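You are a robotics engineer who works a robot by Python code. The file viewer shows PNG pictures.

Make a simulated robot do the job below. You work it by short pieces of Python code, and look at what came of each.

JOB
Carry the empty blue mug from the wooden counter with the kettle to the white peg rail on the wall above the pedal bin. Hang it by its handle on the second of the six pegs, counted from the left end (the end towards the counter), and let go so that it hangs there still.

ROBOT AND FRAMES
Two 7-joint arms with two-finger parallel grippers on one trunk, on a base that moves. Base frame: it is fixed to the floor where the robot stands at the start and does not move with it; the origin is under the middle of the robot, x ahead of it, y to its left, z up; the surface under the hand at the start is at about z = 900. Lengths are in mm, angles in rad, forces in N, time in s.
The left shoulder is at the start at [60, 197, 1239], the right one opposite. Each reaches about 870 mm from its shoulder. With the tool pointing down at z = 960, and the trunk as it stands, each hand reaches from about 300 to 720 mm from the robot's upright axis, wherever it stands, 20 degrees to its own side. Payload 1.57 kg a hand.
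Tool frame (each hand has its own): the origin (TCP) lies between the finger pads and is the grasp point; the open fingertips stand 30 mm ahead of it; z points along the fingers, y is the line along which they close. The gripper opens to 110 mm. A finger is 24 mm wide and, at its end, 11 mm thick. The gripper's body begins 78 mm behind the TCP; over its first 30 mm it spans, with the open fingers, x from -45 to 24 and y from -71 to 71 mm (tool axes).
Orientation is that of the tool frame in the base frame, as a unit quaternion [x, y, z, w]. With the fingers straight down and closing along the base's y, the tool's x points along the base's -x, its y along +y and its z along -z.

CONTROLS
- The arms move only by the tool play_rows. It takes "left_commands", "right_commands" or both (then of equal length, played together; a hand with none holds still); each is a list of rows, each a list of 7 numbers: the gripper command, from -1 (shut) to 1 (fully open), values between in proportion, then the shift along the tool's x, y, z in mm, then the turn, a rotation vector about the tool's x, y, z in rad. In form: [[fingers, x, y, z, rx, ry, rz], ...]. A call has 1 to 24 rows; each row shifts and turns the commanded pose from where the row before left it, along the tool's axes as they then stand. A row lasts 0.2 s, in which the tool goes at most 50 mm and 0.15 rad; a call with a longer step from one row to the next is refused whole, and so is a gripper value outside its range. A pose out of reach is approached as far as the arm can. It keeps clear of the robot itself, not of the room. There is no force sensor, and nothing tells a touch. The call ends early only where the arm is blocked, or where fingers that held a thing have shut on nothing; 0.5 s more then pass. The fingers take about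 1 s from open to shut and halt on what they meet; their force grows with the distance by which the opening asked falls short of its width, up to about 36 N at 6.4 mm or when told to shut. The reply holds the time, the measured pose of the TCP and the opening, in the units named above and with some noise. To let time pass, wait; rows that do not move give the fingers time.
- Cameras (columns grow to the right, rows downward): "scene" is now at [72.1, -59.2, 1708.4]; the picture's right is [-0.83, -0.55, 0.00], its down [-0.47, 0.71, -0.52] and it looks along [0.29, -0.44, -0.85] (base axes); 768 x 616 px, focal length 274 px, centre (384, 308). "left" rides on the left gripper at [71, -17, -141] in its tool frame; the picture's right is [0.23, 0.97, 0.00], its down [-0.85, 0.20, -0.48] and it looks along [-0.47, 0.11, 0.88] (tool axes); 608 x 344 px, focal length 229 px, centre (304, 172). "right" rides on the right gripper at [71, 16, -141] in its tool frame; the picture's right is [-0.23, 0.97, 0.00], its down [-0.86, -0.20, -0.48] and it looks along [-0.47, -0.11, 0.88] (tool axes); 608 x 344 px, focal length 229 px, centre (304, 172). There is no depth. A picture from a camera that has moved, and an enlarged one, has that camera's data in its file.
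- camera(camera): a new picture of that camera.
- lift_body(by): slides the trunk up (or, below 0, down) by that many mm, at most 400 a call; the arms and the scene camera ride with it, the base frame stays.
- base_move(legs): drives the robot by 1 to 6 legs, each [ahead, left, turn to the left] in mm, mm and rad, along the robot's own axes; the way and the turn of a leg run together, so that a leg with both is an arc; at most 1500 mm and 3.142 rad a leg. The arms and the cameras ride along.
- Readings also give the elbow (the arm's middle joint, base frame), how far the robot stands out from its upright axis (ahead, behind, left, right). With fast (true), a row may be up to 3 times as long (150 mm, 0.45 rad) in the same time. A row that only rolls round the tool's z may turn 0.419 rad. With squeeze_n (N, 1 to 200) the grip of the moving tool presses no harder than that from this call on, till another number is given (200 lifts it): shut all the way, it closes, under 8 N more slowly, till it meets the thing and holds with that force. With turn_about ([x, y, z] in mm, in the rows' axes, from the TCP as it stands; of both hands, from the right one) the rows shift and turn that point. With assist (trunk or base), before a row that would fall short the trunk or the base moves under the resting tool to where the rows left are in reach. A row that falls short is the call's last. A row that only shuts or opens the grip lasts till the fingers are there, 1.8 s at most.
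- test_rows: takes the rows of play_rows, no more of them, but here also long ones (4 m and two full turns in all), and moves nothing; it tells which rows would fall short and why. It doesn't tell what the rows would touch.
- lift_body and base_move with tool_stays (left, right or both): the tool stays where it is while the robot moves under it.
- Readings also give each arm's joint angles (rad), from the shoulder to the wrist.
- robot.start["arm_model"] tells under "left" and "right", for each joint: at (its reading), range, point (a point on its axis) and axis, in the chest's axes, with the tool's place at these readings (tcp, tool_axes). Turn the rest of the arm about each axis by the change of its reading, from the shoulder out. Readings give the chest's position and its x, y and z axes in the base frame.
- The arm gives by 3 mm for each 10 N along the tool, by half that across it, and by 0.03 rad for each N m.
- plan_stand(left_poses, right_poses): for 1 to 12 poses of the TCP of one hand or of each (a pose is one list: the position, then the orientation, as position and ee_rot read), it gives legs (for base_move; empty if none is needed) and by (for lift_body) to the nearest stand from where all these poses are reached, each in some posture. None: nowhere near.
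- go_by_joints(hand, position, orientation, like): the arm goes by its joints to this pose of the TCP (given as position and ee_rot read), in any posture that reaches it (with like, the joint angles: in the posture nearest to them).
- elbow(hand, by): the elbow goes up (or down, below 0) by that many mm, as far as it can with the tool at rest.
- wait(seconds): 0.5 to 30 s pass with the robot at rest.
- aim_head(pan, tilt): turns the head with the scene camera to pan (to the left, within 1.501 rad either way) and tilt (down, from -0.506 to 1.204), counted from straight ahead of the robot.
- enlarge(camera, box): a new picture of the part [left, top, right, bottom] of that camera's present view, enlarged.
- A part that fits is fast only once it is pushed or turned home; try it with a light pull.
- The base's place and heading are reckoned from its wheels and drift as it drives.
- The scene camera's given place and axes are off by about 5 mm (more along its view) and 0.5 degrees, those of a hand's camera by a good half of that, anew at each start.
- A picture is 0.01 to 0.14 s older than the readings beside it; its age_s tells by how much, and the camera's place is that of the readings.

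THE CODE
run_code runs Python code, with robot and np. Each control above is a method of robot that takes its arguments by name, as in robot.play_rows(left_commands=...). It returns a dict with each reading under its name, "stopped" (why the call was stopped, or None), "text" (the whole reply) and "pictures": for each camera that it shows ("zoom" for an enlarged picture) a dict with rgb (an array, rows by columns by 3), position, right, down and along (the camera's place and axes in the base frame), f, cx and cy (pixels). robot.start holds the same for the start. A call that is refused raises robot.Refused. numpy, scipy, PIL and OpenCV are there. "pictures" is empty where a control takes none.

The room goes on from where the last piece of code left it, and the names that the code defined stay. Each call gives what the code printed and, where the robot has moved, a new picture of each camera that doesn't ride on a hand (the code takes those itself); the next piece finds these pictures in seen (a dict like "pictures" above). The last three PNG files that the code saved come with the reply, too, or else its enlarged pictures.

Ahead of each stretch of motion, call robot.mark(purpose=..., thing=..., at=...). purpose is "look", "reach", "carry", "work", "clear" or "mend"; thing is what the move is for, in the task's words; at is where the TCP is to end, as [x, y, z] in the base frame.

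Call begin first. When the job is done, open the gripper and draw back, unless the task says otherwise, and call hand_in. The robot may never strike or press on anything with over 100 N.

Request:
begin()

```text
The code runs in /workdir/runs/start0.
clock: 0.0
left_position: [438.3, 293.1, 996.5]
left_ee_rot: [0.0, 1.0, 0.0, -0.001]
left_width: 109.9
left_joint angles: [0.44, 0.562, 0.223, 2.028, -0.22, 0.572, -0.063]
left_elbow: [243.6, 271.0, 1481.0]
right_position: [317.4, -410.5, 998.6]
right_ee_rot: [0.0, 1.0, 0.0, 0.0]
right_width: 110.0
right_joint angles: [0.536, 0.445, -0.175, 2.244, 0.171, 0.463, -0.848]
right_elbow: [199.4, -287.3, 1506.5]
trunk travel left (down, up): [-734.0, 256.0]
robot x, y, heading: [1.6, 0.3, -0.001]
stands out: [484.0, 291.0, 364.0, 481.0]
chest position: [2.3, -0.8, 1238.1]
chest axes: [[1.0, 0.0, -0.0019], [0.0, 1.0, 0.0004], [0.0019, -0.0004, 1.0]]
head pan, tilt: [-0.986, 1.019]
at 0 s; pictures: scene
```

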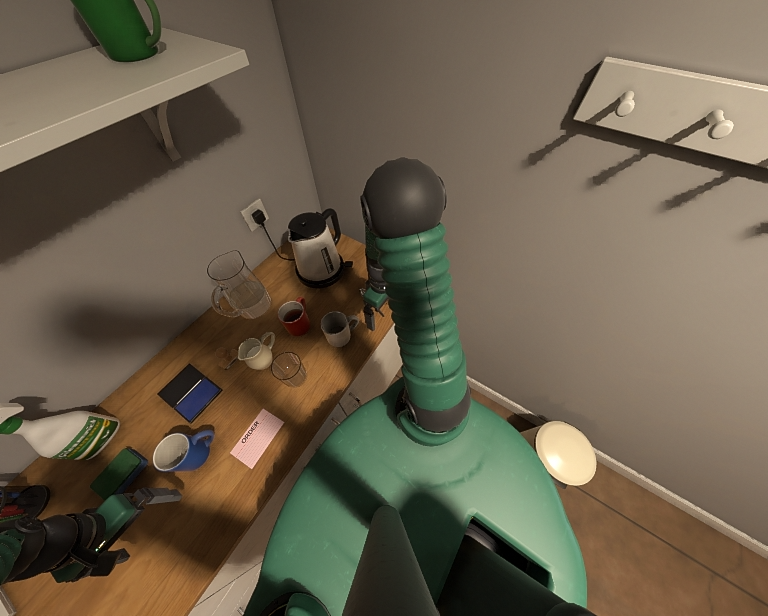

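```python
s=robot.start
for k,v in s.items():
    if k not in('pictures','text'): print(k,v)
for k,p in s['pictures'].items():
    print(k,{a:b for a,b in p.items() if a!='rgb'})
from PIL import Image
def save(p,name):
    Image.fromarray(np.asarray(p['rgb']).astype(np.uint8)).save(name)
P0=s['pictures']['scene']
z=robot.enlarge(camera='scene',box=[130,400,250,496]); Z0=z['pictures']['zoom']; save(Z0,'a.png')
print({a:b for a,b in Z0.items() if a!='rgb'},Z0['rgb'].shape)
L0=robot.camera(camera='left')['pictures']['left']; save(L0,'b.png')
R0=robot.camera(camera='right')['pictures']['right']; save(R0,'c.png')
```

```text
stopped None
clock 0.0
left_position [438.3, 293.1, 996.5]
left_ee_rot [0.0, 1.0, 0.0, -0.001]
left_width 109.9
left_joint angles [0.44, 0.562, 0.223, 2.028, -0.22, 0.572, -0.063]
left_elbow [243.6, 271.0, 1481.0]
right_position [317.4, -410.5, 998.6]
right_ee_rot [0.0, 1.0, 0.0, 0.0]
right_width 110.0
right_joint angles [0.536, 0.445, -0.175, 2.244, 0.171, 0.463, -0.848]
right_elbow [199.4, -287.3, 1506.5]
trunk travel left (down, up) [-734.0, 256.0]
robot x, y, heading [1.6, 0.3, -0.001]
stands out [484.0, 291.0, 364.0, 481.0]
chest position [2.3, -0.8, 1238.1]
chest axes [[1.0, 0.0, -0.0019], [0.0, 1.0, 0.0004], [0.0019, -0.0004, 1.0]]
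head pan, tilt [-0.986, 1.019]
arm_model {'left': {'at': [0.44017, 0.56269, 0.2241, 2.0286, -0.22044, 0.57177, -0.06353], 'range': [[-2.25147, 2.25147], [-0.31416, 2.70526], [-2.56563, 2.56563], [0.03491, 2.56563], [-2.86234, 2.86234], [-2.00713, 2.00713], [-3.00197, 3.00197]], 'point': [[57.8, 197.6, -99.0], [57.6, 197.6, 1.0], [102.4, 218.8, 79.9], [236.9, 273.7, 245.6], [319.1, 286.6, 181.3], [433.2, 293.8, 4.7], [433.4, 293.8, -65.3]], 'axis': [[-0.0019, 0.0004, 1.0], [-0.4261, 0.9047, -0.0011], [-0.4811, -0.2276, -0.8466], [-0.2452, 0.9621, -0.1194], [-0.5424, -0.0341, 0.8394], [-0.0635, 0.998, -0.0005], [-0.0028, 0.0003, 1.0]], 'slides': [False, False, False, False, False, False, False], 'tcp': [433.9, 293.7, -238.3], 'tool_axes': [[-1.0, 0.0, -0.0028], [0.0, 1.0, -0.0003], [0.0028, -0.0003, -1.0]]}, 'right': {'at': [0.53651, 0.44541, -0.17523, 2.24414, 0.17139, 0.46304, -0.8484], 'range': [[-2.25147, 2.25147], [-0.31416, 2.70526], [-2.56563, 2.56563], [0.03491, 2.56563], [-2.86234, 2.86234], [-2.00713, 2.00713], [-3.00197, 3.00197]], 'point': [[57.8, -196.8, -98.9], [57.6, -196.7, 1.1], [92.0, -217.2, 85.3], [196.1, -286.5, 266.7], [250.8, -339.2, 193.9], [313.5, -409.7, 5.9], [313.7, -409.7, -64.1]], 'axis': [[0.0019, -0.0004, -1.0], [0.5111, 0.8595, 0.0007], [0.3686, -0.2199, 0.9032], [0.6387, 0.7658, -0.0742], [0.2981, -0.3352, -0.8938], [0.7503, 0.6611, 0.0023], [0.0031, -0.0001, -1.0]], 'slides': [False, False, False, False, False, False, False], 'tcp': [314.2, -409.7, -237.1], 'tool_axes': [[-1.0, 0.0001, -0.0031], [0.0001, 1.0, -0.0001], [0.0031, -0.0001, -1.0]]}}
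scene {'position': array([  72.1,  -59.2, 1708.4]), 'right': array([-0.8339, -0.552 ,  0.0014]), 'down': array([-0.4711,  0.7104, -0.5228]), 'along': array([ 0.2876, -0.4366, -0.8525]), 'f': 274.2, 'cx': 384.0, 'cy': 308.0, 'age_s': 0.045}
right {'position': array([ 248.3, -393.5, 1139.5]), 'right': array([2.268e-01, 9.739e-01, 3.000e-04]), 'down': array([ 0.8551, -0.1993,  0.4786]), 'along': array([ 0.4661, -0.1083, -0.8781]), 'f': 229.2, 'cx': 304.0, 'cy': 172.0, 'age_s': 0.024}
left {'position': array([ 367.5,  275.6, 1139. ]), 'right': array([-0.2272,  0.9739,  0.0029]), 'down': array([0.8565, 0.1984, 0.4764]), 'along': array([ 0.4634,  0.1108, -0.8792]), 'f': 229.2, 'cx': 304.0, 'cy': 172.0, 'age_s': 0.038}
{'position': array([  72.1,  -59.2, 1708.4]), 'right': array([-0.8339, -0.552 ,  0.0014]), 'down': array([-0.4711,  0.7104, -0.5228]), 'along': array([ 0.2876, -0.4366, -0.8525]), 'f': 1754.6, 'cx': 1625.6, 'cy': -588.0, 'age_s': 0.045} (616, 768, 3)
at 0 s; pictures: a.png, b.png, c.png
```

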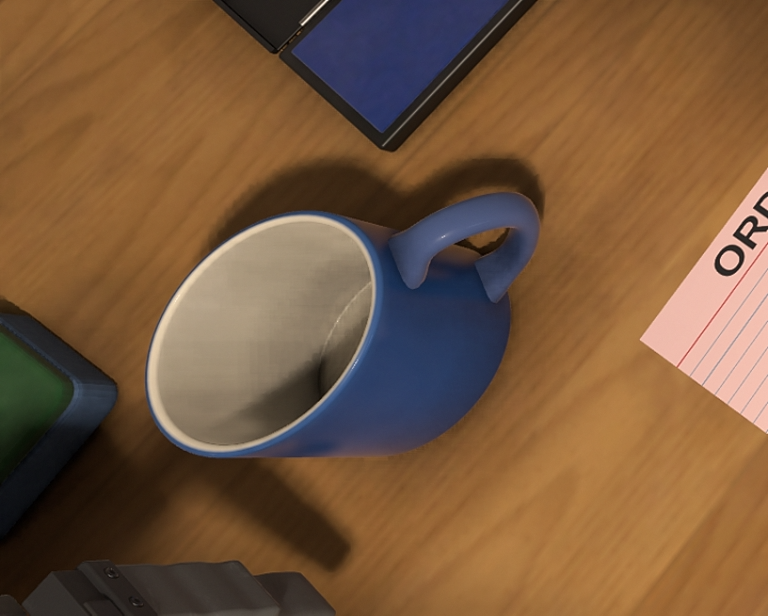

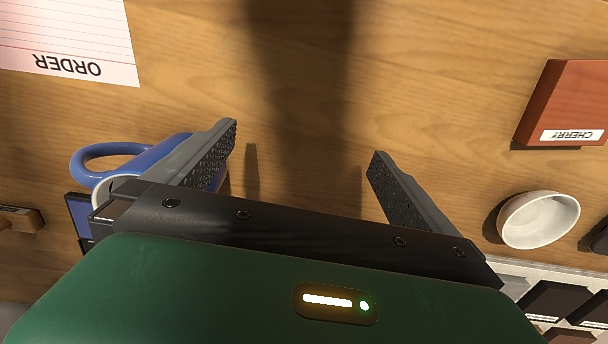

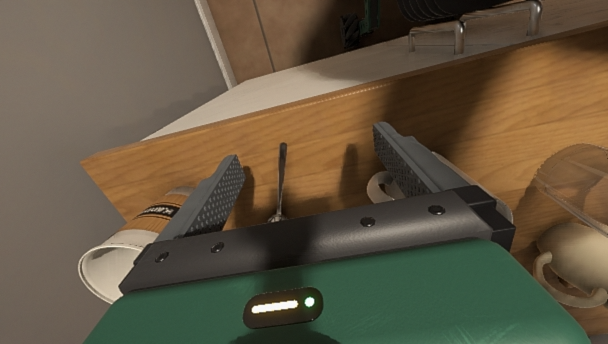

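```python
def ray(p,u,v):
    d=np.array(p['along'])+np.array(p['right'])*(u-p['cx'])/p['f']+np.array(p['down'])*(v-p['cy'])/p['f']
    return np.array(p['position'],float),d/np.linalg.norm(d)
def onz(p,u,v,z):
    o,d=ray(p,u,v); return o+d*(z-o[2])/d[2]
def proj(p,X):
    X=np.asarray(X,float)-np.array(p['position']); w=X@np.array(p['along'])
    return np.stack([p['cx']+p['f']*(X@np.array(p['right']))/w,p['cy']+p['f']*(X@np.array(p['down']))/w],-1)
def tri(rays):
    A=np.zeros((3,3));b=np.zeros(3)
    for o,d in rays:
        M=np.eye(3)-np.outer(d,d);A+=M;b+=M@o
    X=np.linalg.solve(A,b)
    return X,[np.linalg.norm(np.cross(X-o,d)) for o,d in rays]
np.set_printoptions(precision=3,suppress=True,linewidth=150)
for z in (980,990,1000,1010):
    pts=np.array([onz(Z0,u,v,z) for u,v in [(146,375),(305,211),(381,290),(220,457),(200,262),(330,400)]])
    A=np.c_[2*pts[:,:2],np.ones(len(pts))]; so=np.linalg.lstsq(A,(pts[:,:2]**2).sum(1),rcond=None)[0]
    print(z,so[:2],np.sqrt(so[2]+so[:2]@so[:2]),np.linalg.norm(pts[:,:2]-so[:2],axis=1))
print([onz(Z0,u,v,900) for u,v in [(510,320),(485,400),(420,447)]])
print('floor',onz(P0,470,385,0),onz(P0,768,553,0),'counter',onz(P0,330,232,900),onz(P0,190,610,900),onz(P0,395,325,900))
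z=robot.enlarge(camera='scene',box=[560,40,768,207]); Z1=z['pictures']['zoom']; save(Z1,'a.png')
z=robot.enlarge(camera='left',box=[50,100,250,230]); ZL0=z['pictures']['zoom']; save(ZL0,'b.png')
z=robot.enlarge(camera='scene',box=[0,320,370,616]); Z2=z['pictures']['zoom']; save(Z2,'c.png')
```

```text
980 [516.847 175.486] 40.10064053292967 [39.941 40.06  40.217 40.333 40.185 39.866]
990 [510.741 172.264] 39.55011004785348 [39.393 39.51  39.665 39.779 39.633 39.319]
1000 [504.636 169.042] 38.99957956278183 [38.845 38.96  39.113 39.226 39.081 38.772]
1010 [498.53 165.82] 38.44904907770281 [38.296 38.41  38.56  38.672 38.53  38.224]
[array([484.963, 143.63 , 900.   ]), array([469.622, 167.766, 900.   ]), array([477.527, 192.489, 900.   ])]
floor [-109.6  -760.84    0.  ] [-1614.896  -804.569    -0.   ] counter [ 737.21  -658.521  900.   ] [274.997 357.287 900.   ] [ 277.603 -438.068  900.   ]
at 0 s; pictures: a.png, b.png, c.png
```

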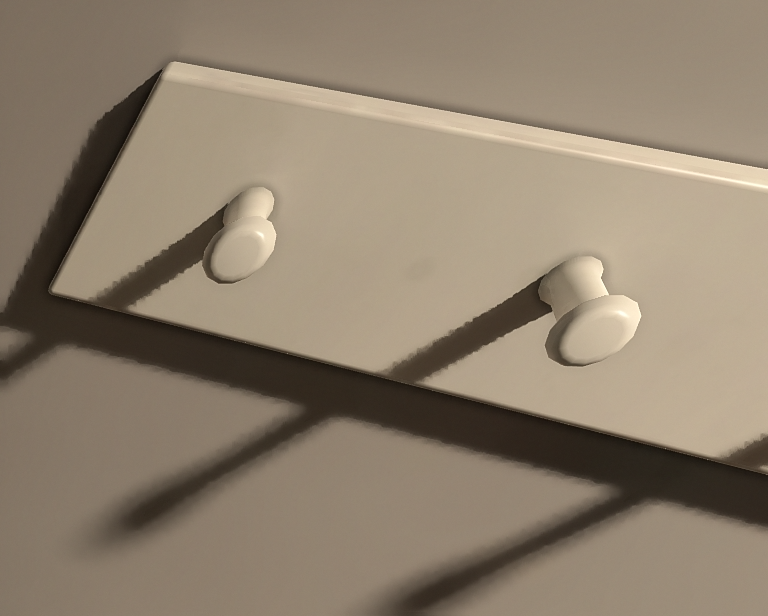

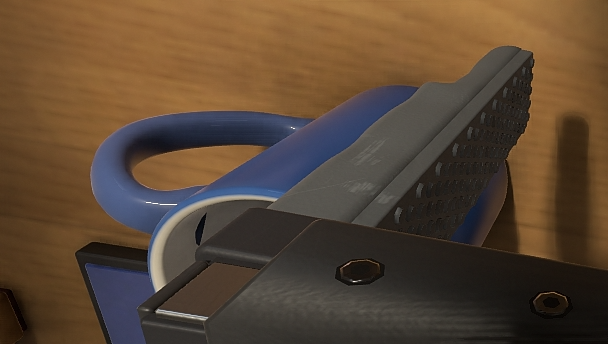

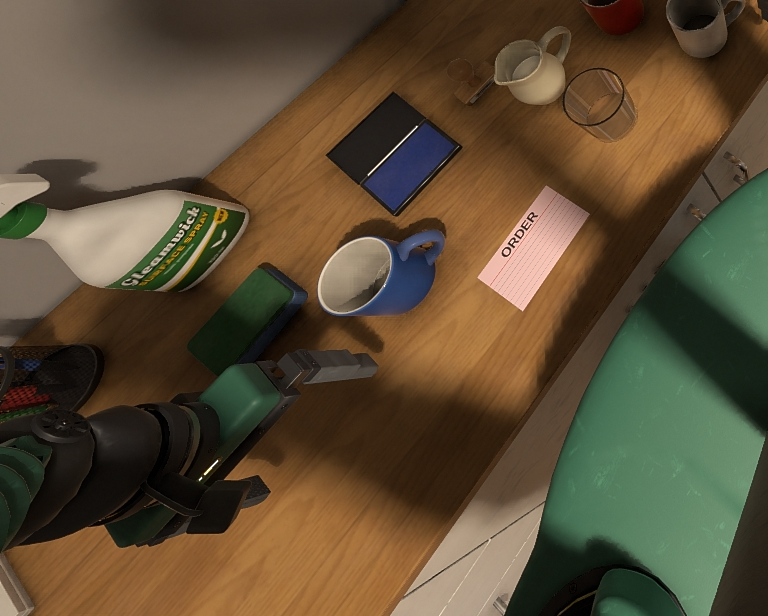

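```python
robot.mark(purpose='look',thing='white peg rail',at=[438,293,996])
r=robot.aim_head(pan=-1.5,tilt=0.5)
print(r['text'])
P1=r['pictures']['scene'] if 'scene' in r['pictures'] else robot.camera(camera='scene')['pictures']['scene']
print({a:b for a,b in P1.items() if a!='rgb'})
def ony(p,u,v,y):
    o,d=ray(p,u,v); return o+d*(y-o[1])/d[1]
for uv in [(250,208),(572,282),(168,80),(50,292)]: print(ony(Z1,*uv,-760))
for uv in [(240,251),(594,331)]: print(ony(Z1,*uv,-700))
```

```text
clock: 1.4
left_position: [437.9, 293.0, 996.2]
left_ee_rot: [0.0, 1.0, 0.0, -0.001]
left_width: 109.9
left_joint angles: [0.44, 0.564, 0.223, 2.03, -0.222, 0.572, -0.063]
left_elbow: [243.6, 271.0, 1481.0]
right_position: [317.1, -410.6, 998.1]
right_ee_rot: [0.0, 1.0, 0.001, -0.001]
right_width: 110.0
right_joint angles: [0.538, 0.447, -0.176, 2.244, 0.171, 0.463, -0.848]
right_elbow: [199.4, -287.3, 1506.5]
trunk travel left (down, up): [-734.0, 256.0]
robot x, y, heading: [1.6, 0.3, -0.001]
stands out: [484.0, 291.0, 364.0, 482.0]
chest position: [2.3, -0.9, 1238.1]
chest axes: [[1.0, 0.0, -0.0019], [0.0, 1.0, 0.0004], [0.0019, -0.0004, 1.0]]
head pan, tilt: [-1.501, 0.501]
{'position': array([  40. ,  -94.5, 1752. ]), 'right': array([-0.998, -0.07 ,  0.002]), 'down': array([-0.035,  0.479, -0.877]), 'along': array([ 0.06 , -0.875, -0.48 ]), 'f': 274.2, 'cx': 384.0, 'cy': 308.0, 'age_s': 0.028}
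[  29.551 -760.    1495.726]
[ -98.624 -760.    1495.618]
[  89.462 -760.    1532.489]
[  91.515 -760.    1444.935]
[  26.985 -700.    1499.217]
[-102.876 -700.    1500.787]
at 1 s; pictures: scene
```

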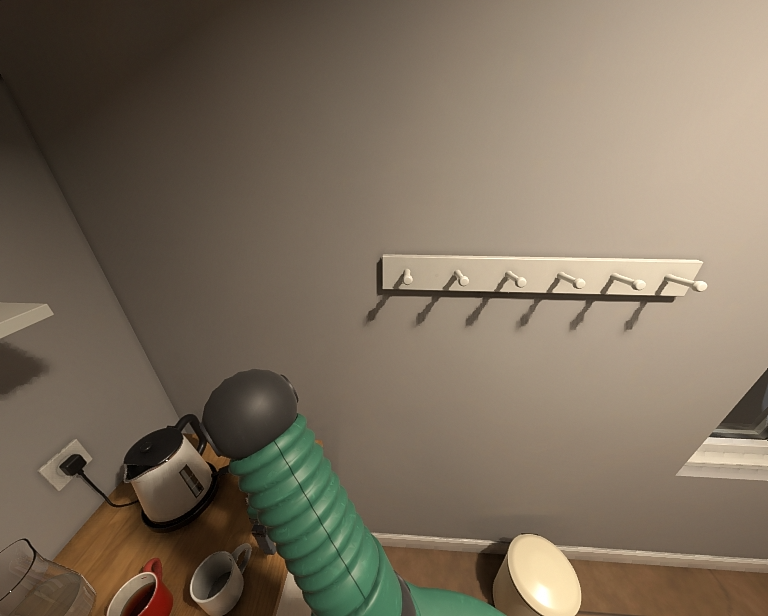

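```python
z=robot.enlarge(camera='scene',box=[372,230,500,332]); Z3=z['pictures']['zoom']; save(Z3,'a.png')
z=robot.enlarge(camera='scene',box=[590,230,718,332]); Z4=z['pictures']['zoom']; save(Z4,'b.png')
z=robot.enlarge(camera='scene',box=[360,400,768,616]); Z5=z['pictures']['zoom']; save(Z5,'c.png')
```

```text
at 1 s; pictures: a.png, b.png, c.png
```

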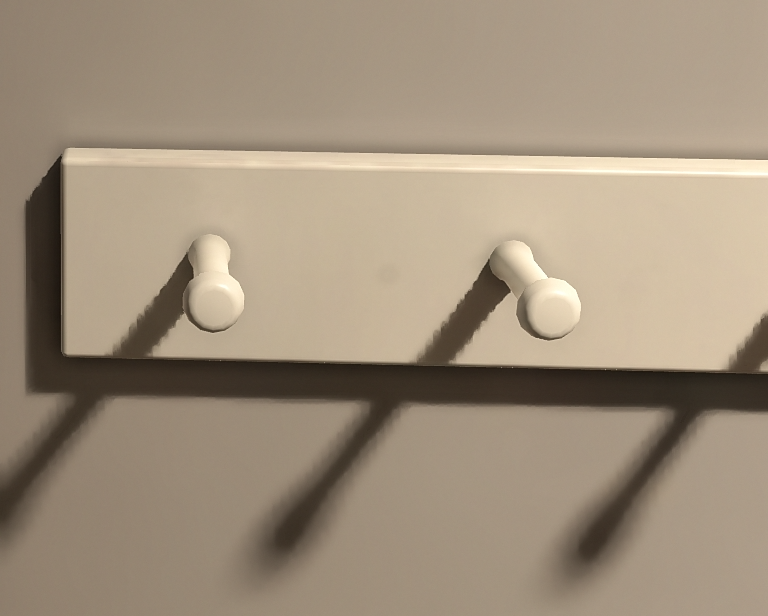

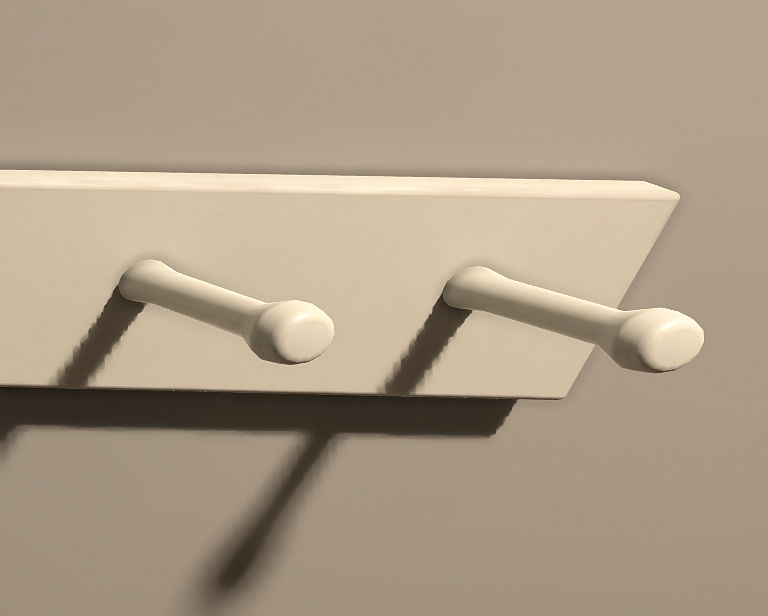

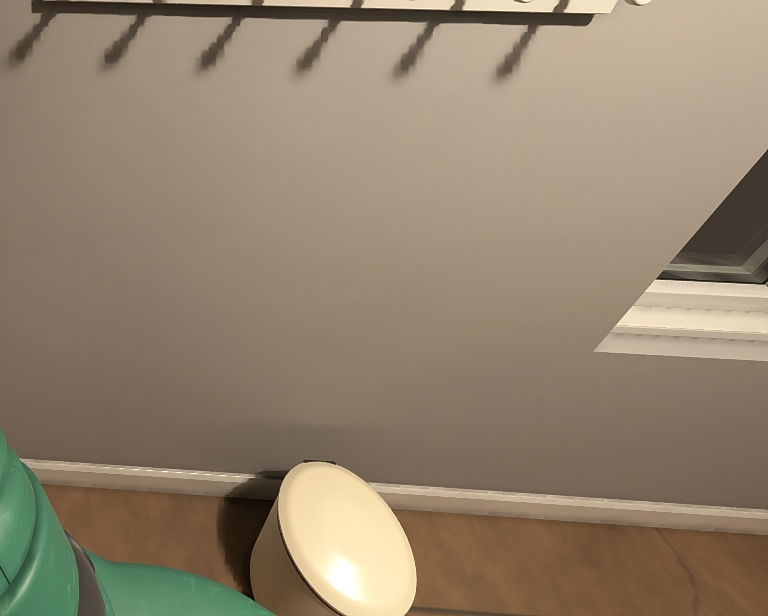

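```python
print('floor/wall',onz(Z5,50,484,0),onz(Z5,220,495,0),onz(Z5,768,535,0))
print('floor/wall',onz(P0,470,388,0),onz(P0,600,461,0),onz(P0,766,557,0))
for a,b in [((250,208),(209,255)),((572,282),(511,261)),((243,253),(214,303)),((598,333),(551,311)),((168,82),(63,166)),((50,292),(62,355))]:
    print(tri([ray(Z1,*a),ray(Z3,*b)]))
for y in (-760,-780,-800):
    print(y,[ony(Z3,*uv,y) for uv in [(209,255),(511,261),(63,166),(62,355)]],[ony(Z4,*uv,y) for uv in [(145,281),(470,287),(680,198),(563,398)]])
for y in (-660,-680,-700,-720):
    print(y,[ony(Z3,*uv,y) for uv in [(214,303),(551,311)]],[ony(Z4,*uv,y) for uv in [(305,337),(675,345)]])
```

```text
floor/wall [  69.047 -743.685    0.   ] [-389.554 -752.196    0.   ] [-1772.048  -768.491     0.   ]
floor/wall [-117.331 -743.627    0.   ] [-872.687 -769.158    0.   ] [-1606.193  -781.725    -0.   ]
(array([  28.483, -757.703, 1495.757]), [np.float64(1.3541994304519998), np.float64(1.3541994304519342)])
(array([-100.497, -764.319, 1493.924]), [np.float64(0.8560477152919374), np.float64(0.8560477152917854)])
(array([  26.139, -687.273, 1502.799]), [np.float64(0.2986460356009508), np.float64(0.29864603560102176)])
(array([-100.854, -683.377, 1505.452]), [np.float64(0.9497891302353465), np.float64(0.9497891302351746)])
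(array([  89.36 , -756.673, 1532.957]), [np.float64(0.47261759625372024), np.float64(0.472617596253771)])
(array([  91.3  , -765.542, 1442.617]), [np.float64(0.4309129864876667), np.float64(0.4309129864876578)])
-760 [array([  27.242, -760.   , 1494.179]), array([-100.397, -760.   , 1495.186]), array([  90.   , -760.   , 1532.131]), array([  90.514, -760.   , 1444.933])] [array([-480.364, -760.   , 1497.625]), array([-605.246, -760.   , 1498.813]), array([-664.153, -760.   , 1537.984]), array([-664.303, -760.   , 1450.991])]
-780 [array([  26.858, -780.   , 1486.431]), array([-104.617, -780.   , 1487.468]), array([  91.503, -780.   , 1525.524]), array([  92.032, -780.   , 1435.705])] [array([-496.002, -780.   , 1489.98 ]), array([-624.638, -780.   , 1491.204]), array([-685.315, -780.   , 1531.552]), array([-685.469, -780.   , 1441.945])]
-800 [array([  26.475, -800.   , 1478.683]), array([-108.836, -800.   , 1479.75 ]), array([  93.005, -800.   , 1518.916]), array([  93.55 , -800.   , 1426.477])] [array([-511.64 , -800.   , 1482.336]), array([-644.029, -800.   , 1483.595]), array([-706.477, -800.   , 1525.12 ]), array([-706.635, -800.   , 1432.899])]
-660 [array([  26.529, -660.   , 1514.11 ]), array([ -96.141, -660.   , 1514.812])] [array([-463.198, -660.   , 1516.611]), array([-584.347, -660.   , 1517.6  ])]
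-680 [array([  26.052, -680.   , 1505.697]), array([-100.956, -680.   , 1506.423])] [array([-480.995, -680.   , 1508.286]), array([-606.428, -680.   , 1509.31 ])]
-700 [array([  25.576, -700.   , 1497.284]), array([-105.771, -700.   , 1498.034])] [array([-498.791, -700.   , 1499.961]), array([-628.51, -700.  , 1501.02])]
-720 [array([  25.099, -720.   , 1488.87 ]), array([-110.586, -720.   , 1489.646])] [array([-516.588, -720.   , 1491.636]), array([-650.591, -720.   , 1492.73 ])]
at 1 s; pictures: none, as the robot has not moved
```

```python
import cv2
from scipy.optimize import least_squares
from scipy.spatial.transform import Rotation as Rot, Slerp
def crop(p,box,sc,name,gain=1.0,grid=20):
    im=np.clip(np.asarray(p['rgb']).astype(float)*gain,0,255).astype(np.uint8)[box[1]:box[3],box[0]:box[2]]
    im=cv2.resize(im,None,fx=sc,fy=sc,interpolation=cv2.INTER_CUBIC)
    if grid:
        for u in range((box[0]//grid+1)*grid,box[2],grid):
            cv2.putText(im,str(u),(int((u-box[0])*sc)-12,12),0,0.38,(255,255,0),1)
            for v in range((box[1]//grid+1)*grid,box[3],grid):
                cv2.circle(im,(int((u-box[0])*sc),int((v-box[1])*sc)),1,(255,255,0),-1)
        for v in range((box[1]//grid+1)*grid,box[3],grid):
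            cv2.putText(im,str(v),(0,int((v-box[1])*sc)+4),0,0.38,(255,255,0),1)
    Image.fromarray(im).save(name)
crop(Z0,[360,170,560,330],5,'a.png',1.7)
crop(ZL0,[70,70,430,300],3,'b.png',1.7)
for z in (950,960,970): print(z,onz(Z0,505,205,z),onz(ZL0,140,133,z))
```

```text
950 [494.749 105.757 950.   ] [489.06 107.27 950.  ]
960 [489.176 103.582 960.   ] [482.628 116.176 960.   ]
970 [483.603 101.407 970.   ] [476.197 125.082 970.   ]
at 1 s; pictures: a.png, b.png
```

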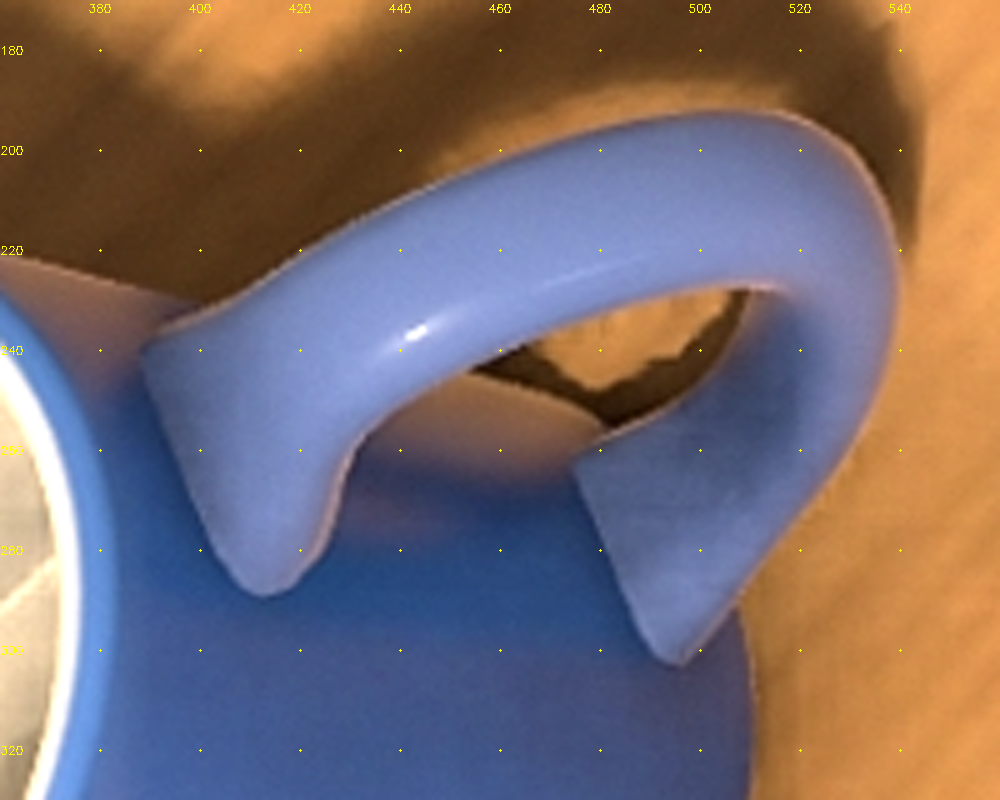

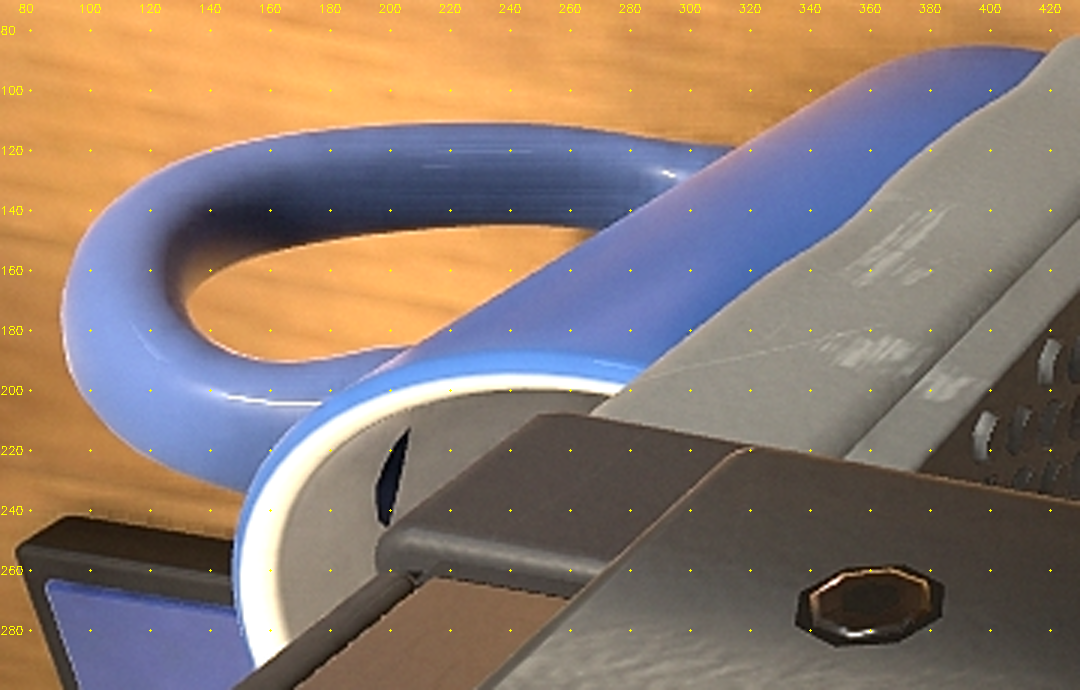

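```python
from scipy.interpolate import CubicSpline
rimS=[(146,375),(305,211),(383,296),(220,457),(198,261),(331,401),(370,240),(160,425)]
rimL=[(147.5,260),(152,234),(170,210),(207,191),(240,187),(284,192),(151,285)]
sideS=[(362,221.5),(398,230),(455,244),(260,457),(380,455)]
sideL=[(210,184),(260,153),(315,119),(350,98)]
botS=[(510,320),(486,398),(425,445),(507,294),(480,255)]
botL=[(398,85),(418,87),(378,87),(507,185),(495,222)]
hS=[(420,219),(440,208.5),(460,200.5),(480,195),(505,192),(525,197),(536,210),(539.5,228),(535,250),(520,272),(440,251),(460,241),(480,232),(500,227.5),(508,232),(500,246),(490,252.5)]
hL=[(300,117.5),(260,112),(220,111),(180,113.5),(140,120.5),(110,134),(95,153),(90.5,175),(97,199),(115,218),(140,230),(260,145.5),(220,145.5),(180,150),(150,157),(132,171),(140,185),(160,191),(180,189)]
th=np.linspace(-np.pi/2,np.pi/2,121)
def handle_pts(R,hp):
    # mug frame: x=h (handle), z=a from rim (negative down), y = a x h
    zc=hp[0]; rr=CubicSpline(np.linspace(-np.pi/2,np.pi/2,len(hp)-1),hp[1:])(th)
    return np.c_[R+rr*np.cos(th),0*th,zc+rr*np.sin(th)]
def res_handle(p,uvs,Rm,c,pts,rt,rw):
    out=[];S=np.array([1,rt/rw,1])
    for uv in uvs:
        o,d=ray(p,*uv);o=(Rm.T@(o-c))*S;d=(Rm.T@d)*S;d/=np.linalg.norm(d)
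        out.append(np.linalg.norm(np.cross(pts-o,d),axis=1).min()-rt)
    return out
ph=np.linspace(0,2*np.pi,1441)
def res_ring(p,uvs,Rm,c,R,z,r):
    pts=np.c_[(R-r)*np.cos(ph),(R-r)*np.sin(ph),z+0*ph]@Rm.T+c;out=[]
    for uv in uvs:
        o,d=ray(p,*uv);dist=np.linalg.norm(np.cross(pts-o,d),axis=1).min()
        ol=Rm.T@(o-c);dl=Rm.T@d;q=ol+dl*(z-ol[2])/dl[2]
        out.append(dist*(1 if np.hypot(q[0],q[1])>R-r else -1)-r)
    return out
def res_side(p,uvs,Rm,c,R):
    out=[]
    for uv in uvs:
        o,d=ray(p,*uv);n=np.cross(d,Rm[:,2]);n/=np.linalg.norm(n);out.append(abs((o-c)@n)-R)
    return out
def shifted(p,dv):
    q=dict(p);q['position']=np.array(p['position'])+dv;return q
def f(x):
    c=x[:3];R=x[3];H=x[4];Rm=Rot.from_euler('z',x[5]).as_matrix();rt,rw=x[6:8];S=shifted(Z0,np.r_[x[8:10],0]);hp=x[10:]
    pts=handle_pts(R,hp)
    return np.r_[res_ring(S,rimS,Rm,c,R,-2,2),res_ring(ZL0,rimL,Rm,c,R,-2,2),res_side(S,sideS,Rm,c,R),res_side(ZL0,sideL,Rm,c,R),
      .5*np.array(res_ring(S,botS,Rm,c,R,-H+6,6)),.5*np.array(res_ring(ZL0,botL,Rm,c,R,-H+6,6)),res_handle(S,hS,Rm,c,pts,rt,rw),res_handle(ZL0,hL,Rm,c,pts,rt,rw),x[8:10]*0.05,(hp[1]-hp[-1])*.3,np.diff(hp[1:],2)*0.03]
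so=least_squares(f,np.r_[508,170,995,39.5,95,-1.87,4.5,7,0,0,-45,[30]*7],diff_step=None,x_scale=np.r_[[1]*5,.02,[1]*12])
print(so.x);print(so.fun)
X0=so.x; print(handle_pts(X0[3],X0[10:])[::10])
```

```text
[510.214 178.867 995.786  39.032  94.834  -1.881   4.308   7.543   2.175   8.015 -49.957  28.233  26.966  25.813  29.774  35.56   38.84   28.046]
[ 0.108  0.314  0.444  0.479  1.078 -0.017  0.579 -0.202 -0.063  0.305  0.462  0.533  0.285  0.005 -0.108 -0.043 -0.336 -1.026  0.198 -1.4    0.346
  0.036 -0.424 -0.985 -0.209  0.963  0.047 -0.392 -0.626 -0.106  0.031 -0.279  0.012  0.072  0.154 -0.106 -0.245 -0.325 -0.162  0.069  0.04   0.095
  0.296 -0.139 -0.094  0.142 -0.086 -0.105  0.03  -0.195  0.312  0.348 -0.279 -0.247 -0.415 -0.008  0.517  0.204 -0.21  -0.196  0.038  0.247 -0.009
 -0.07   0.193 -0.092  0.273 -0.507 -0.223  0.758  0.109  0.401  0.056  0.003  0.153  0.055 -0.075 -0.422]
[[ 39.032  -0.    -78.19 ]
 [ 46.289  -0.    -77.042]
 [ 52.514  -0.    -73.31 ]
 [ 57.36   -0.    -68.286]
 [ 61.386  -0.    -62.864]
 [ 65.37   -0.    -57.015]
 [ 68.805   0.    -49.957]
 [ 70.554   0.    -41.511]
 [ 69.828   0.    -32.177]
 [ 65.98    0.    -23.009]
 [ 58.451   0.    -16.321]
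 [ 48.362   0.    -15.135]
 [ 39.032   0.    -21.911]]
at 1 s; pictures: none, as the robot has not moved
```

```python
robot.mark(purpose='look',thing='blue mug',at=[438,293,996])
r=robot.aim_head(pan=0.3,tilt=0.95); last=r
P2=robot.camera(camera='scene')['pictures']['scene']
def zoom_at(cam,p,X,w):
    u,v=proj(p,X);H,W=p['rgb'].shape[:2];h=w*H/W
    u=np.clip(u,w/2,W-w/2);v=np.clip(v,h/2,H-h/2)
    return robot.enlarge(camera=cam,box=[int(u-w/2),int(v-h/2),int(u+w/2),int(v+h/2)])['pictures']['zoom']
def overlay(p,Rm,c,name,R=None,H=None,hp=None,gain=1.3,extra=None):
    R=R or X0[3];H=H or X0[4];hp=X0[10:] if hp is None else hp
    im=np.clip(np.asarray(p['rgb']).astype(float)*gain,0,255).astype(np.uint8).copy()
    t=ph[::20]
    pts=np.r_[np.c_[R*np.cos(t),R*np.sin(t),0*t-1.5],np.c_[R*np.cos(t),R*np.sin(t),0*t-H+3],handle_pts(R,hp)[::4]]@Rm.T+c
    for u,v in proj(p,pts): cv2.circle(im,(int(round(u)),int(round(v))),1,(255,255,0),-1)
    if extra is not None:
        for u,v in proj(p,np.atleast_2d(extra)): cv2.circle(im,(int(round(u)),int(round(v))),1,(255,0,0),-1)
    Image.fromarray(im).save(name)
Z6=zoom_at('scene',P2,[505,165,960],128)
Rm0=Rot.from_euler('z',X0[5]).as_matrix()
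overlay(Z6,Rm0,X0[:3],'a.png')
def pose(r,h='left'): return np.array(r[h+'_position'],float),Rot.from_quat(r[h+'_ee_rot'])
def rows_from(p0,R0,path):
    rows=[];p,R=p0,R0
    for g,q,Q in path:
        rows.append([float(g)]+[float(a) for a in R.inv().apply(q-p)]+[float(a) for a in (R.inv()*Q).as_rotvec()]);p,R=q,Q
    return rows
def grasp_pose(c,psi,theta,D=29):
    h=np.array([np.cos(psi),np.sin(psi),0]);a=np.array([0,0,1.]);n=np.cross(h,a)
    z=-(np.cos(theta)*a+np.sin(theta)*n);y=-h;x=np.cross(y,z)
    span=D*np.tan(theta)+24*np.cos(theta)
    low=c+n*(span/2-D*np.tan(theta))-a*D-h*34
    return low-12*x-30*z,Rot.from_matrix(np.c_[x,y,z])
G,RG=grasp_pose(np.array([509.5,177,995.5]),X0[5],np.radians(42));print(G,RG.as_quat())
pre=G-55*RG.as_matrix()[:,2]
p0,R0_=pose(last)
N=8;sl=Slerp([0,1],Rot.concatenate([R0_,RG]));path=[]
for i in range(1,N+1):
    t=i/N;s_=0.5*t+0.5*(3*t*t-2*t**3)
    c1=np.array([440,275,1050.]);q=(1-s_)**2*p0+2*s_*(1-s_)*c1+s_**2*pre
    path.append((1+(-0.2-1)*min(1,t*1.4),q,sl(s_)))
rows=rows_from(p0,R0_,path);print(np.array(rows),pre)
print(robot.test_rows(left_commands=rows+[[-0.2,0,0,55,0,0,0]])['text'])
```

```text
[513.189 211.52  996.824] [ 0.144  0.922 -0.055  0.354]
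[[  0.79   -0.59   -3.281  -8.572   0.01   -0.061   0.025]
 [  0.58   -2.49   -5.529 -10.381   0.014  -0.087   0.035]
 [  0.37   -5.319  -7.796  -9.348   0.016  -0.104   0.042]
 [  0.16   -8.108  -9.623  -5.895   0.017  -0.112   0.046]
 [ -0.05   -9.821 -10.572  -1.087   0.017  -0.112   0.046]
 [ -0.2    -9.839 -10.384   3.543   0.016  -0.104   0.042]
 [ -0.2    -8.203  -8.991   6.429   0.014  -0.087   0.035]
 [ -0.2    -5.468  -6.448   6.464   0.01   -0.061   0.025]] [ 478.141  222.748 1037.697]
every row is in reach
at 4 s; pictures: scene, a.png
```

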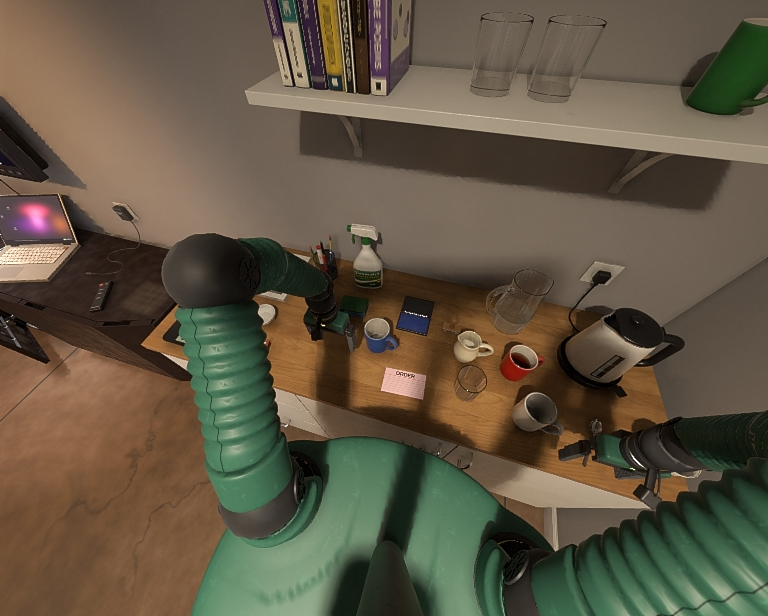

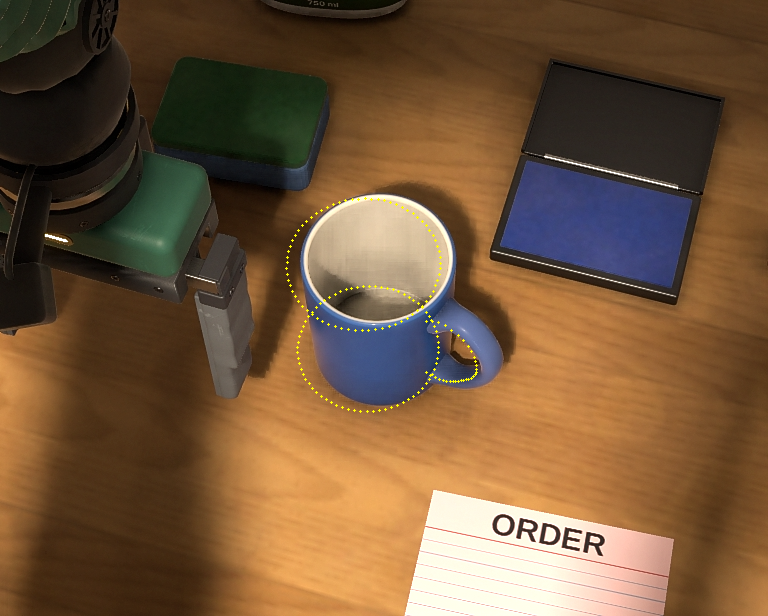

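```python
def finger_pts(r,h='left'):
    p,R=pose(r,h);w=r[h+'_width']/2
    return p+R.apply([[x,sg*(w+t),30] for sg in(-1,1) for x in(-7,0,7) for t in (0,11)])
overlay(Z6,Rm0,X0[:3],'a.png',extra=finger_pts(last))
ZL1=robot.enlarge(camera='left',box=[180,90,440,237])['pictures']['zoom']
overlay(ZL1,Rm0,X0[:3],'b.png',extra=finger_pts(last))
Z7=zoom_at('scene',P2,[317,-410,1020],128)
overlay(Z7,Rm0,X0[:3],'c.png',extra=finger_pts(last,'right'),gain=2)
last0=last
print(proj(Z6,finger_pts(last)))
```

```text
[[213.101 367.118]
 [233.382 372.898]
 [208.008 378.969]
 [228.374 384.804]
 [202.868 390.932]
 [223.318 396.822]
 [ 15.45  310.79 ]
 [ -3.847 305.29 ]
 [  9.566 322.116]
 [ -9.807 316.566]
 [  3.627 333.547]
 [-15.822 327.946]]
at 4 s; pictures: a.png, b.png, c.png
```

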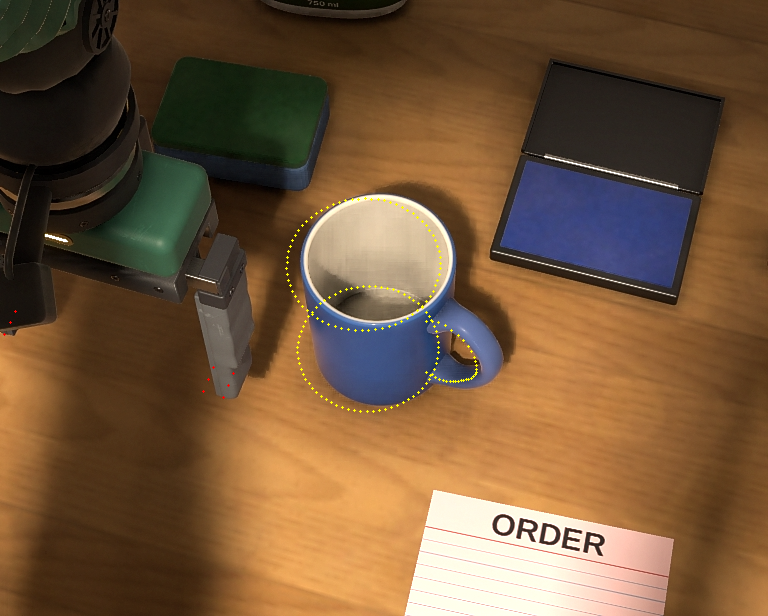

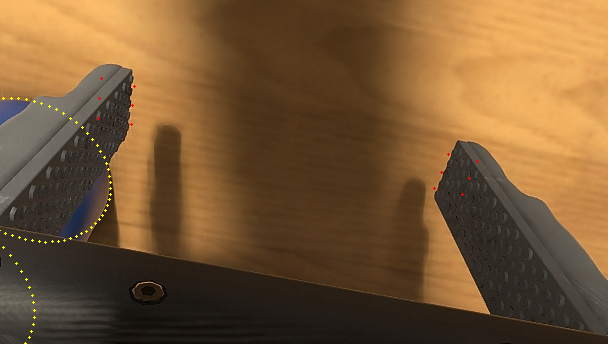

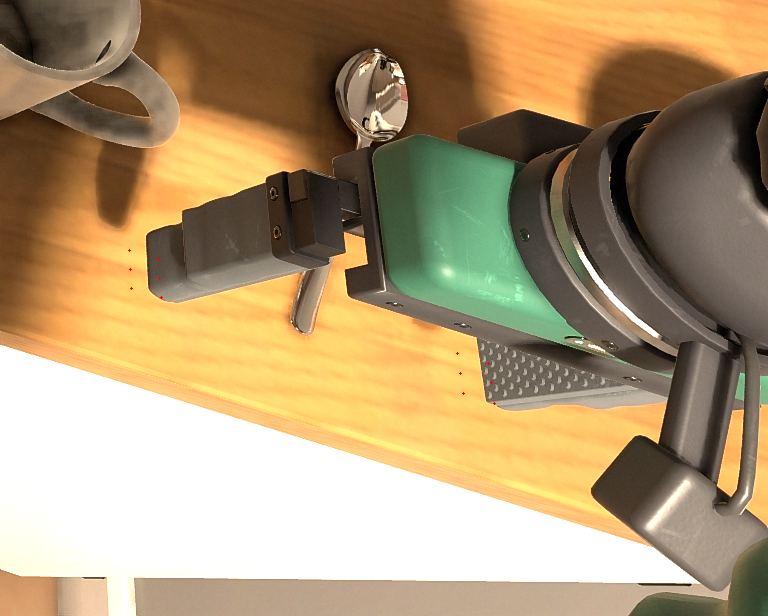

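```python
def finger_cloud(w):
    return np.array([[x,sg*(w/2+t),z] for sg in(-1,1) for x in(-12,0,12) for z in np.arange(-70,31,5) for t in ((0,11) if z>5 else (0,17))])
def mug_clear(q,Q,w,c):
    P=q+Q.apply(finger_cloud(w));dr=np.hypot(*(P[:,:2]-c[:2]).T)-39;dz=P[:,2]-c[2]
    return np.hypot(np.maximum(dr,0),np.maximum(dz,0)).min()
G,RG=grasp_pose(np.array([510.3,178.5,995.5]),X0[5],np.radians(42))
pre=G-55*RG.as_matrix()[:,2];path=[]
for i in range(1,N+1):
    t=i/N;s_=0.5*t+0.5*(3*t*t-2*t**3)
    c1=np.array([432,280,1062.]);q=(1-s_)**2*p0+2*s_*(1-s_)*c1+s_**2*pre
    path.append((1+(-0.25-1)*min(1,t*1.5),q,sl(s_)))
cl=[(round(mug_clear(q,Q,110,X0[:3])),round(mug_clear(q,Q,55*(g+1),X0[:3]))) for g,q,Q in path];print(cl)
assert min(min(c) for c in cl)>=9
robot.mark(purpose='reach',thing='blue mug',at=[float(a) for a in G])
last=robot.play_rows(left_commands=rows_from(p0,R0_,path));print(last['text'])
L1=robot.camera(camera='left')['pictures']['left']
ZL2=zoom_at('left',L1,X0[:3]+Rm0@[15,0,-45],300);overlay(ZL2,Rm0,X0[:3],'a.png')
ZL3=zoom_at('left',L1,X0[:3]+Rm0@[55,0,-45],170);overlay(ZL3,Rm0,X0[:3],'b.png')
Z8=zoom_at('scene',P2,[505,185,980],128);save(Z8,'c.png')
```

```text
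[(36, 39), (33, 41), (29, 38), (29, 36), (30, 33), (25, 26), (16, 16), (12, 12)]
clock: 5.6
left_position: [478.5, 226.6, 1038.8]
left_ee_rot: [0.144, 0.922, -0.056, 0.356]
left_width: 41.5
left_joint angles: [1.103, 0.602, 0.869, 2.463, -0.138, -0.312, -0.63]
left_elbow: [172.9, 359.6, 1481.2]
right_position: [317.8, -410.4, 998.8]
right_ee_rot: [0.0, 1.0, 0.0, -0.001]
right_width: 110.0
right_joint angles: [0.534, 0.447, -0.176, 2.243, 0.171, 0.464, -0.846]
right_elbow: [199.4, -287.3, 1506.5]
left joints allow a turn about the tool's z of: [3.316, -5.76]
trunk travel left (down, up): [-734.0, 256.0]
robot x, y, heading: [1.6, 0.3, -0.001]
stands out: [515.0, 291.0, 431.0, 481.0]
chest position: [2.0, -0.4, 1238.1]
chest axes: [[1.0, 0.0001, -0.0017], [-0.0001, 1.0, 0.0], [0.0017, 0.0, 1.0]]
head pan, tilt: [0.302, 0.948]
at 6 s; pictures: scene, a.png, b.png, c.png
```

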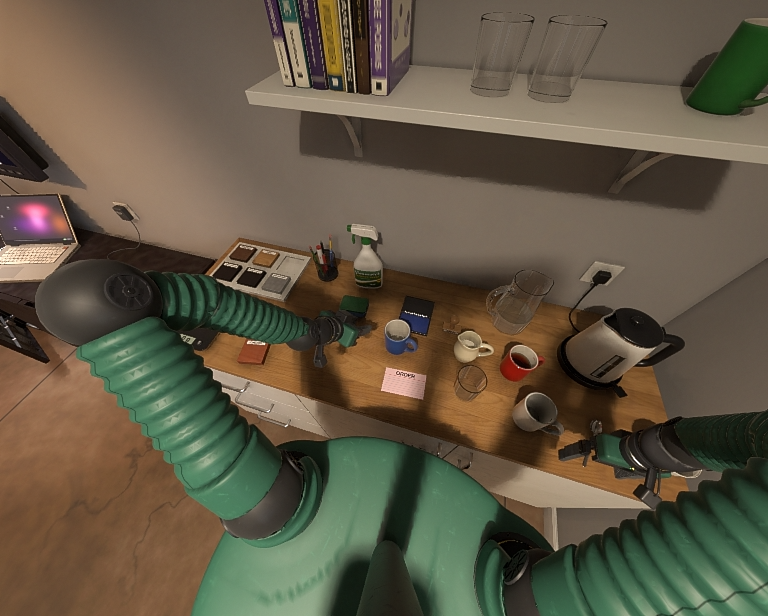

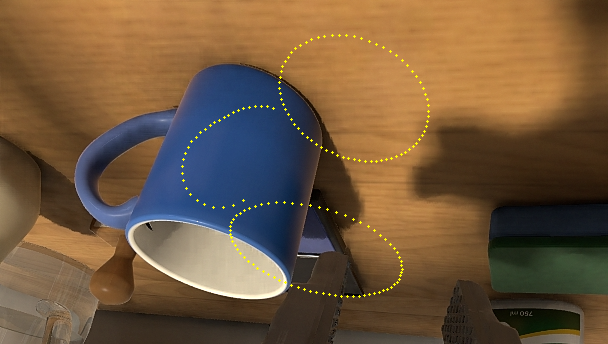

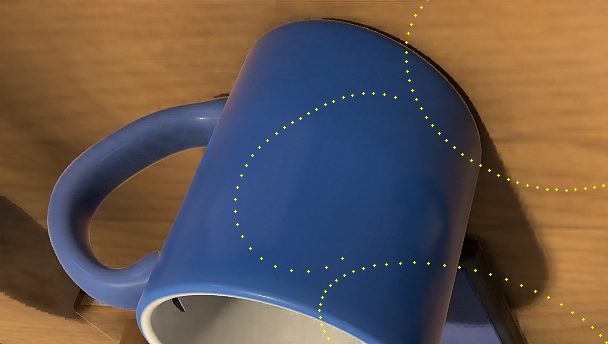

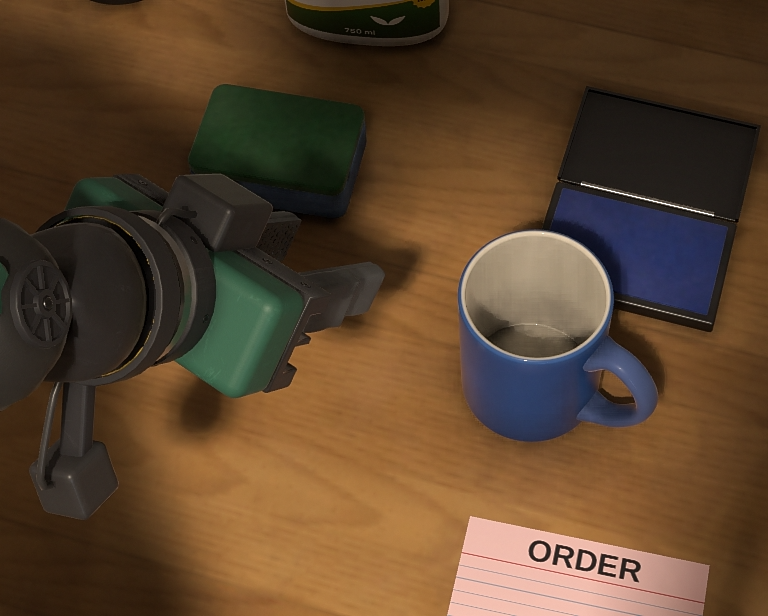

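```python
L2=robot.camera(camera='left')['pictures']['left'];save(L2,'c.png')
cg=np.array([520,118,995.])
ZL4=zoom_at('left',L2,cg+Rm0@[15,0,-40],230)
Z9=zoom_at('scene',P2,[505,185,980],128)
print('change',np.abs(Z9['rgb'].astype(float)-Z8['rgb']).mean())
print(onz(Z6,378,258,995),onz(Z8,536,296,995))
print('pad',[ (onz(Z6,*a,905),onz(Z8,*b,905)) for a,b in [((676,301),(711,329)),((553,60),(588,88))]])
print('sponge',onz(Z6,305,188,900),onz(Z8,342,215,900))
crop(ZL4,[100,0,500,344],3,'a.png',1.6)
crop(Z9,[440,215,680,455],4,'b.png',1.6)
```

```text
change 0.8159109228445166
[514.573 172.293 995.   ] [526.608 111.397 995.   ]
pad [(array([588.849,  22.074, 905.   ]), array([588.004,  22.315, 905.   ])), (array([735.33 , 131.725, 905.   ]), array([734.871, 132.317, 905.   ]))]
sponge [601.986 248.721 900.   ] [602.092 248.744 900.   ]
at 6 s; pictures: c.png, a.png, b.png
```

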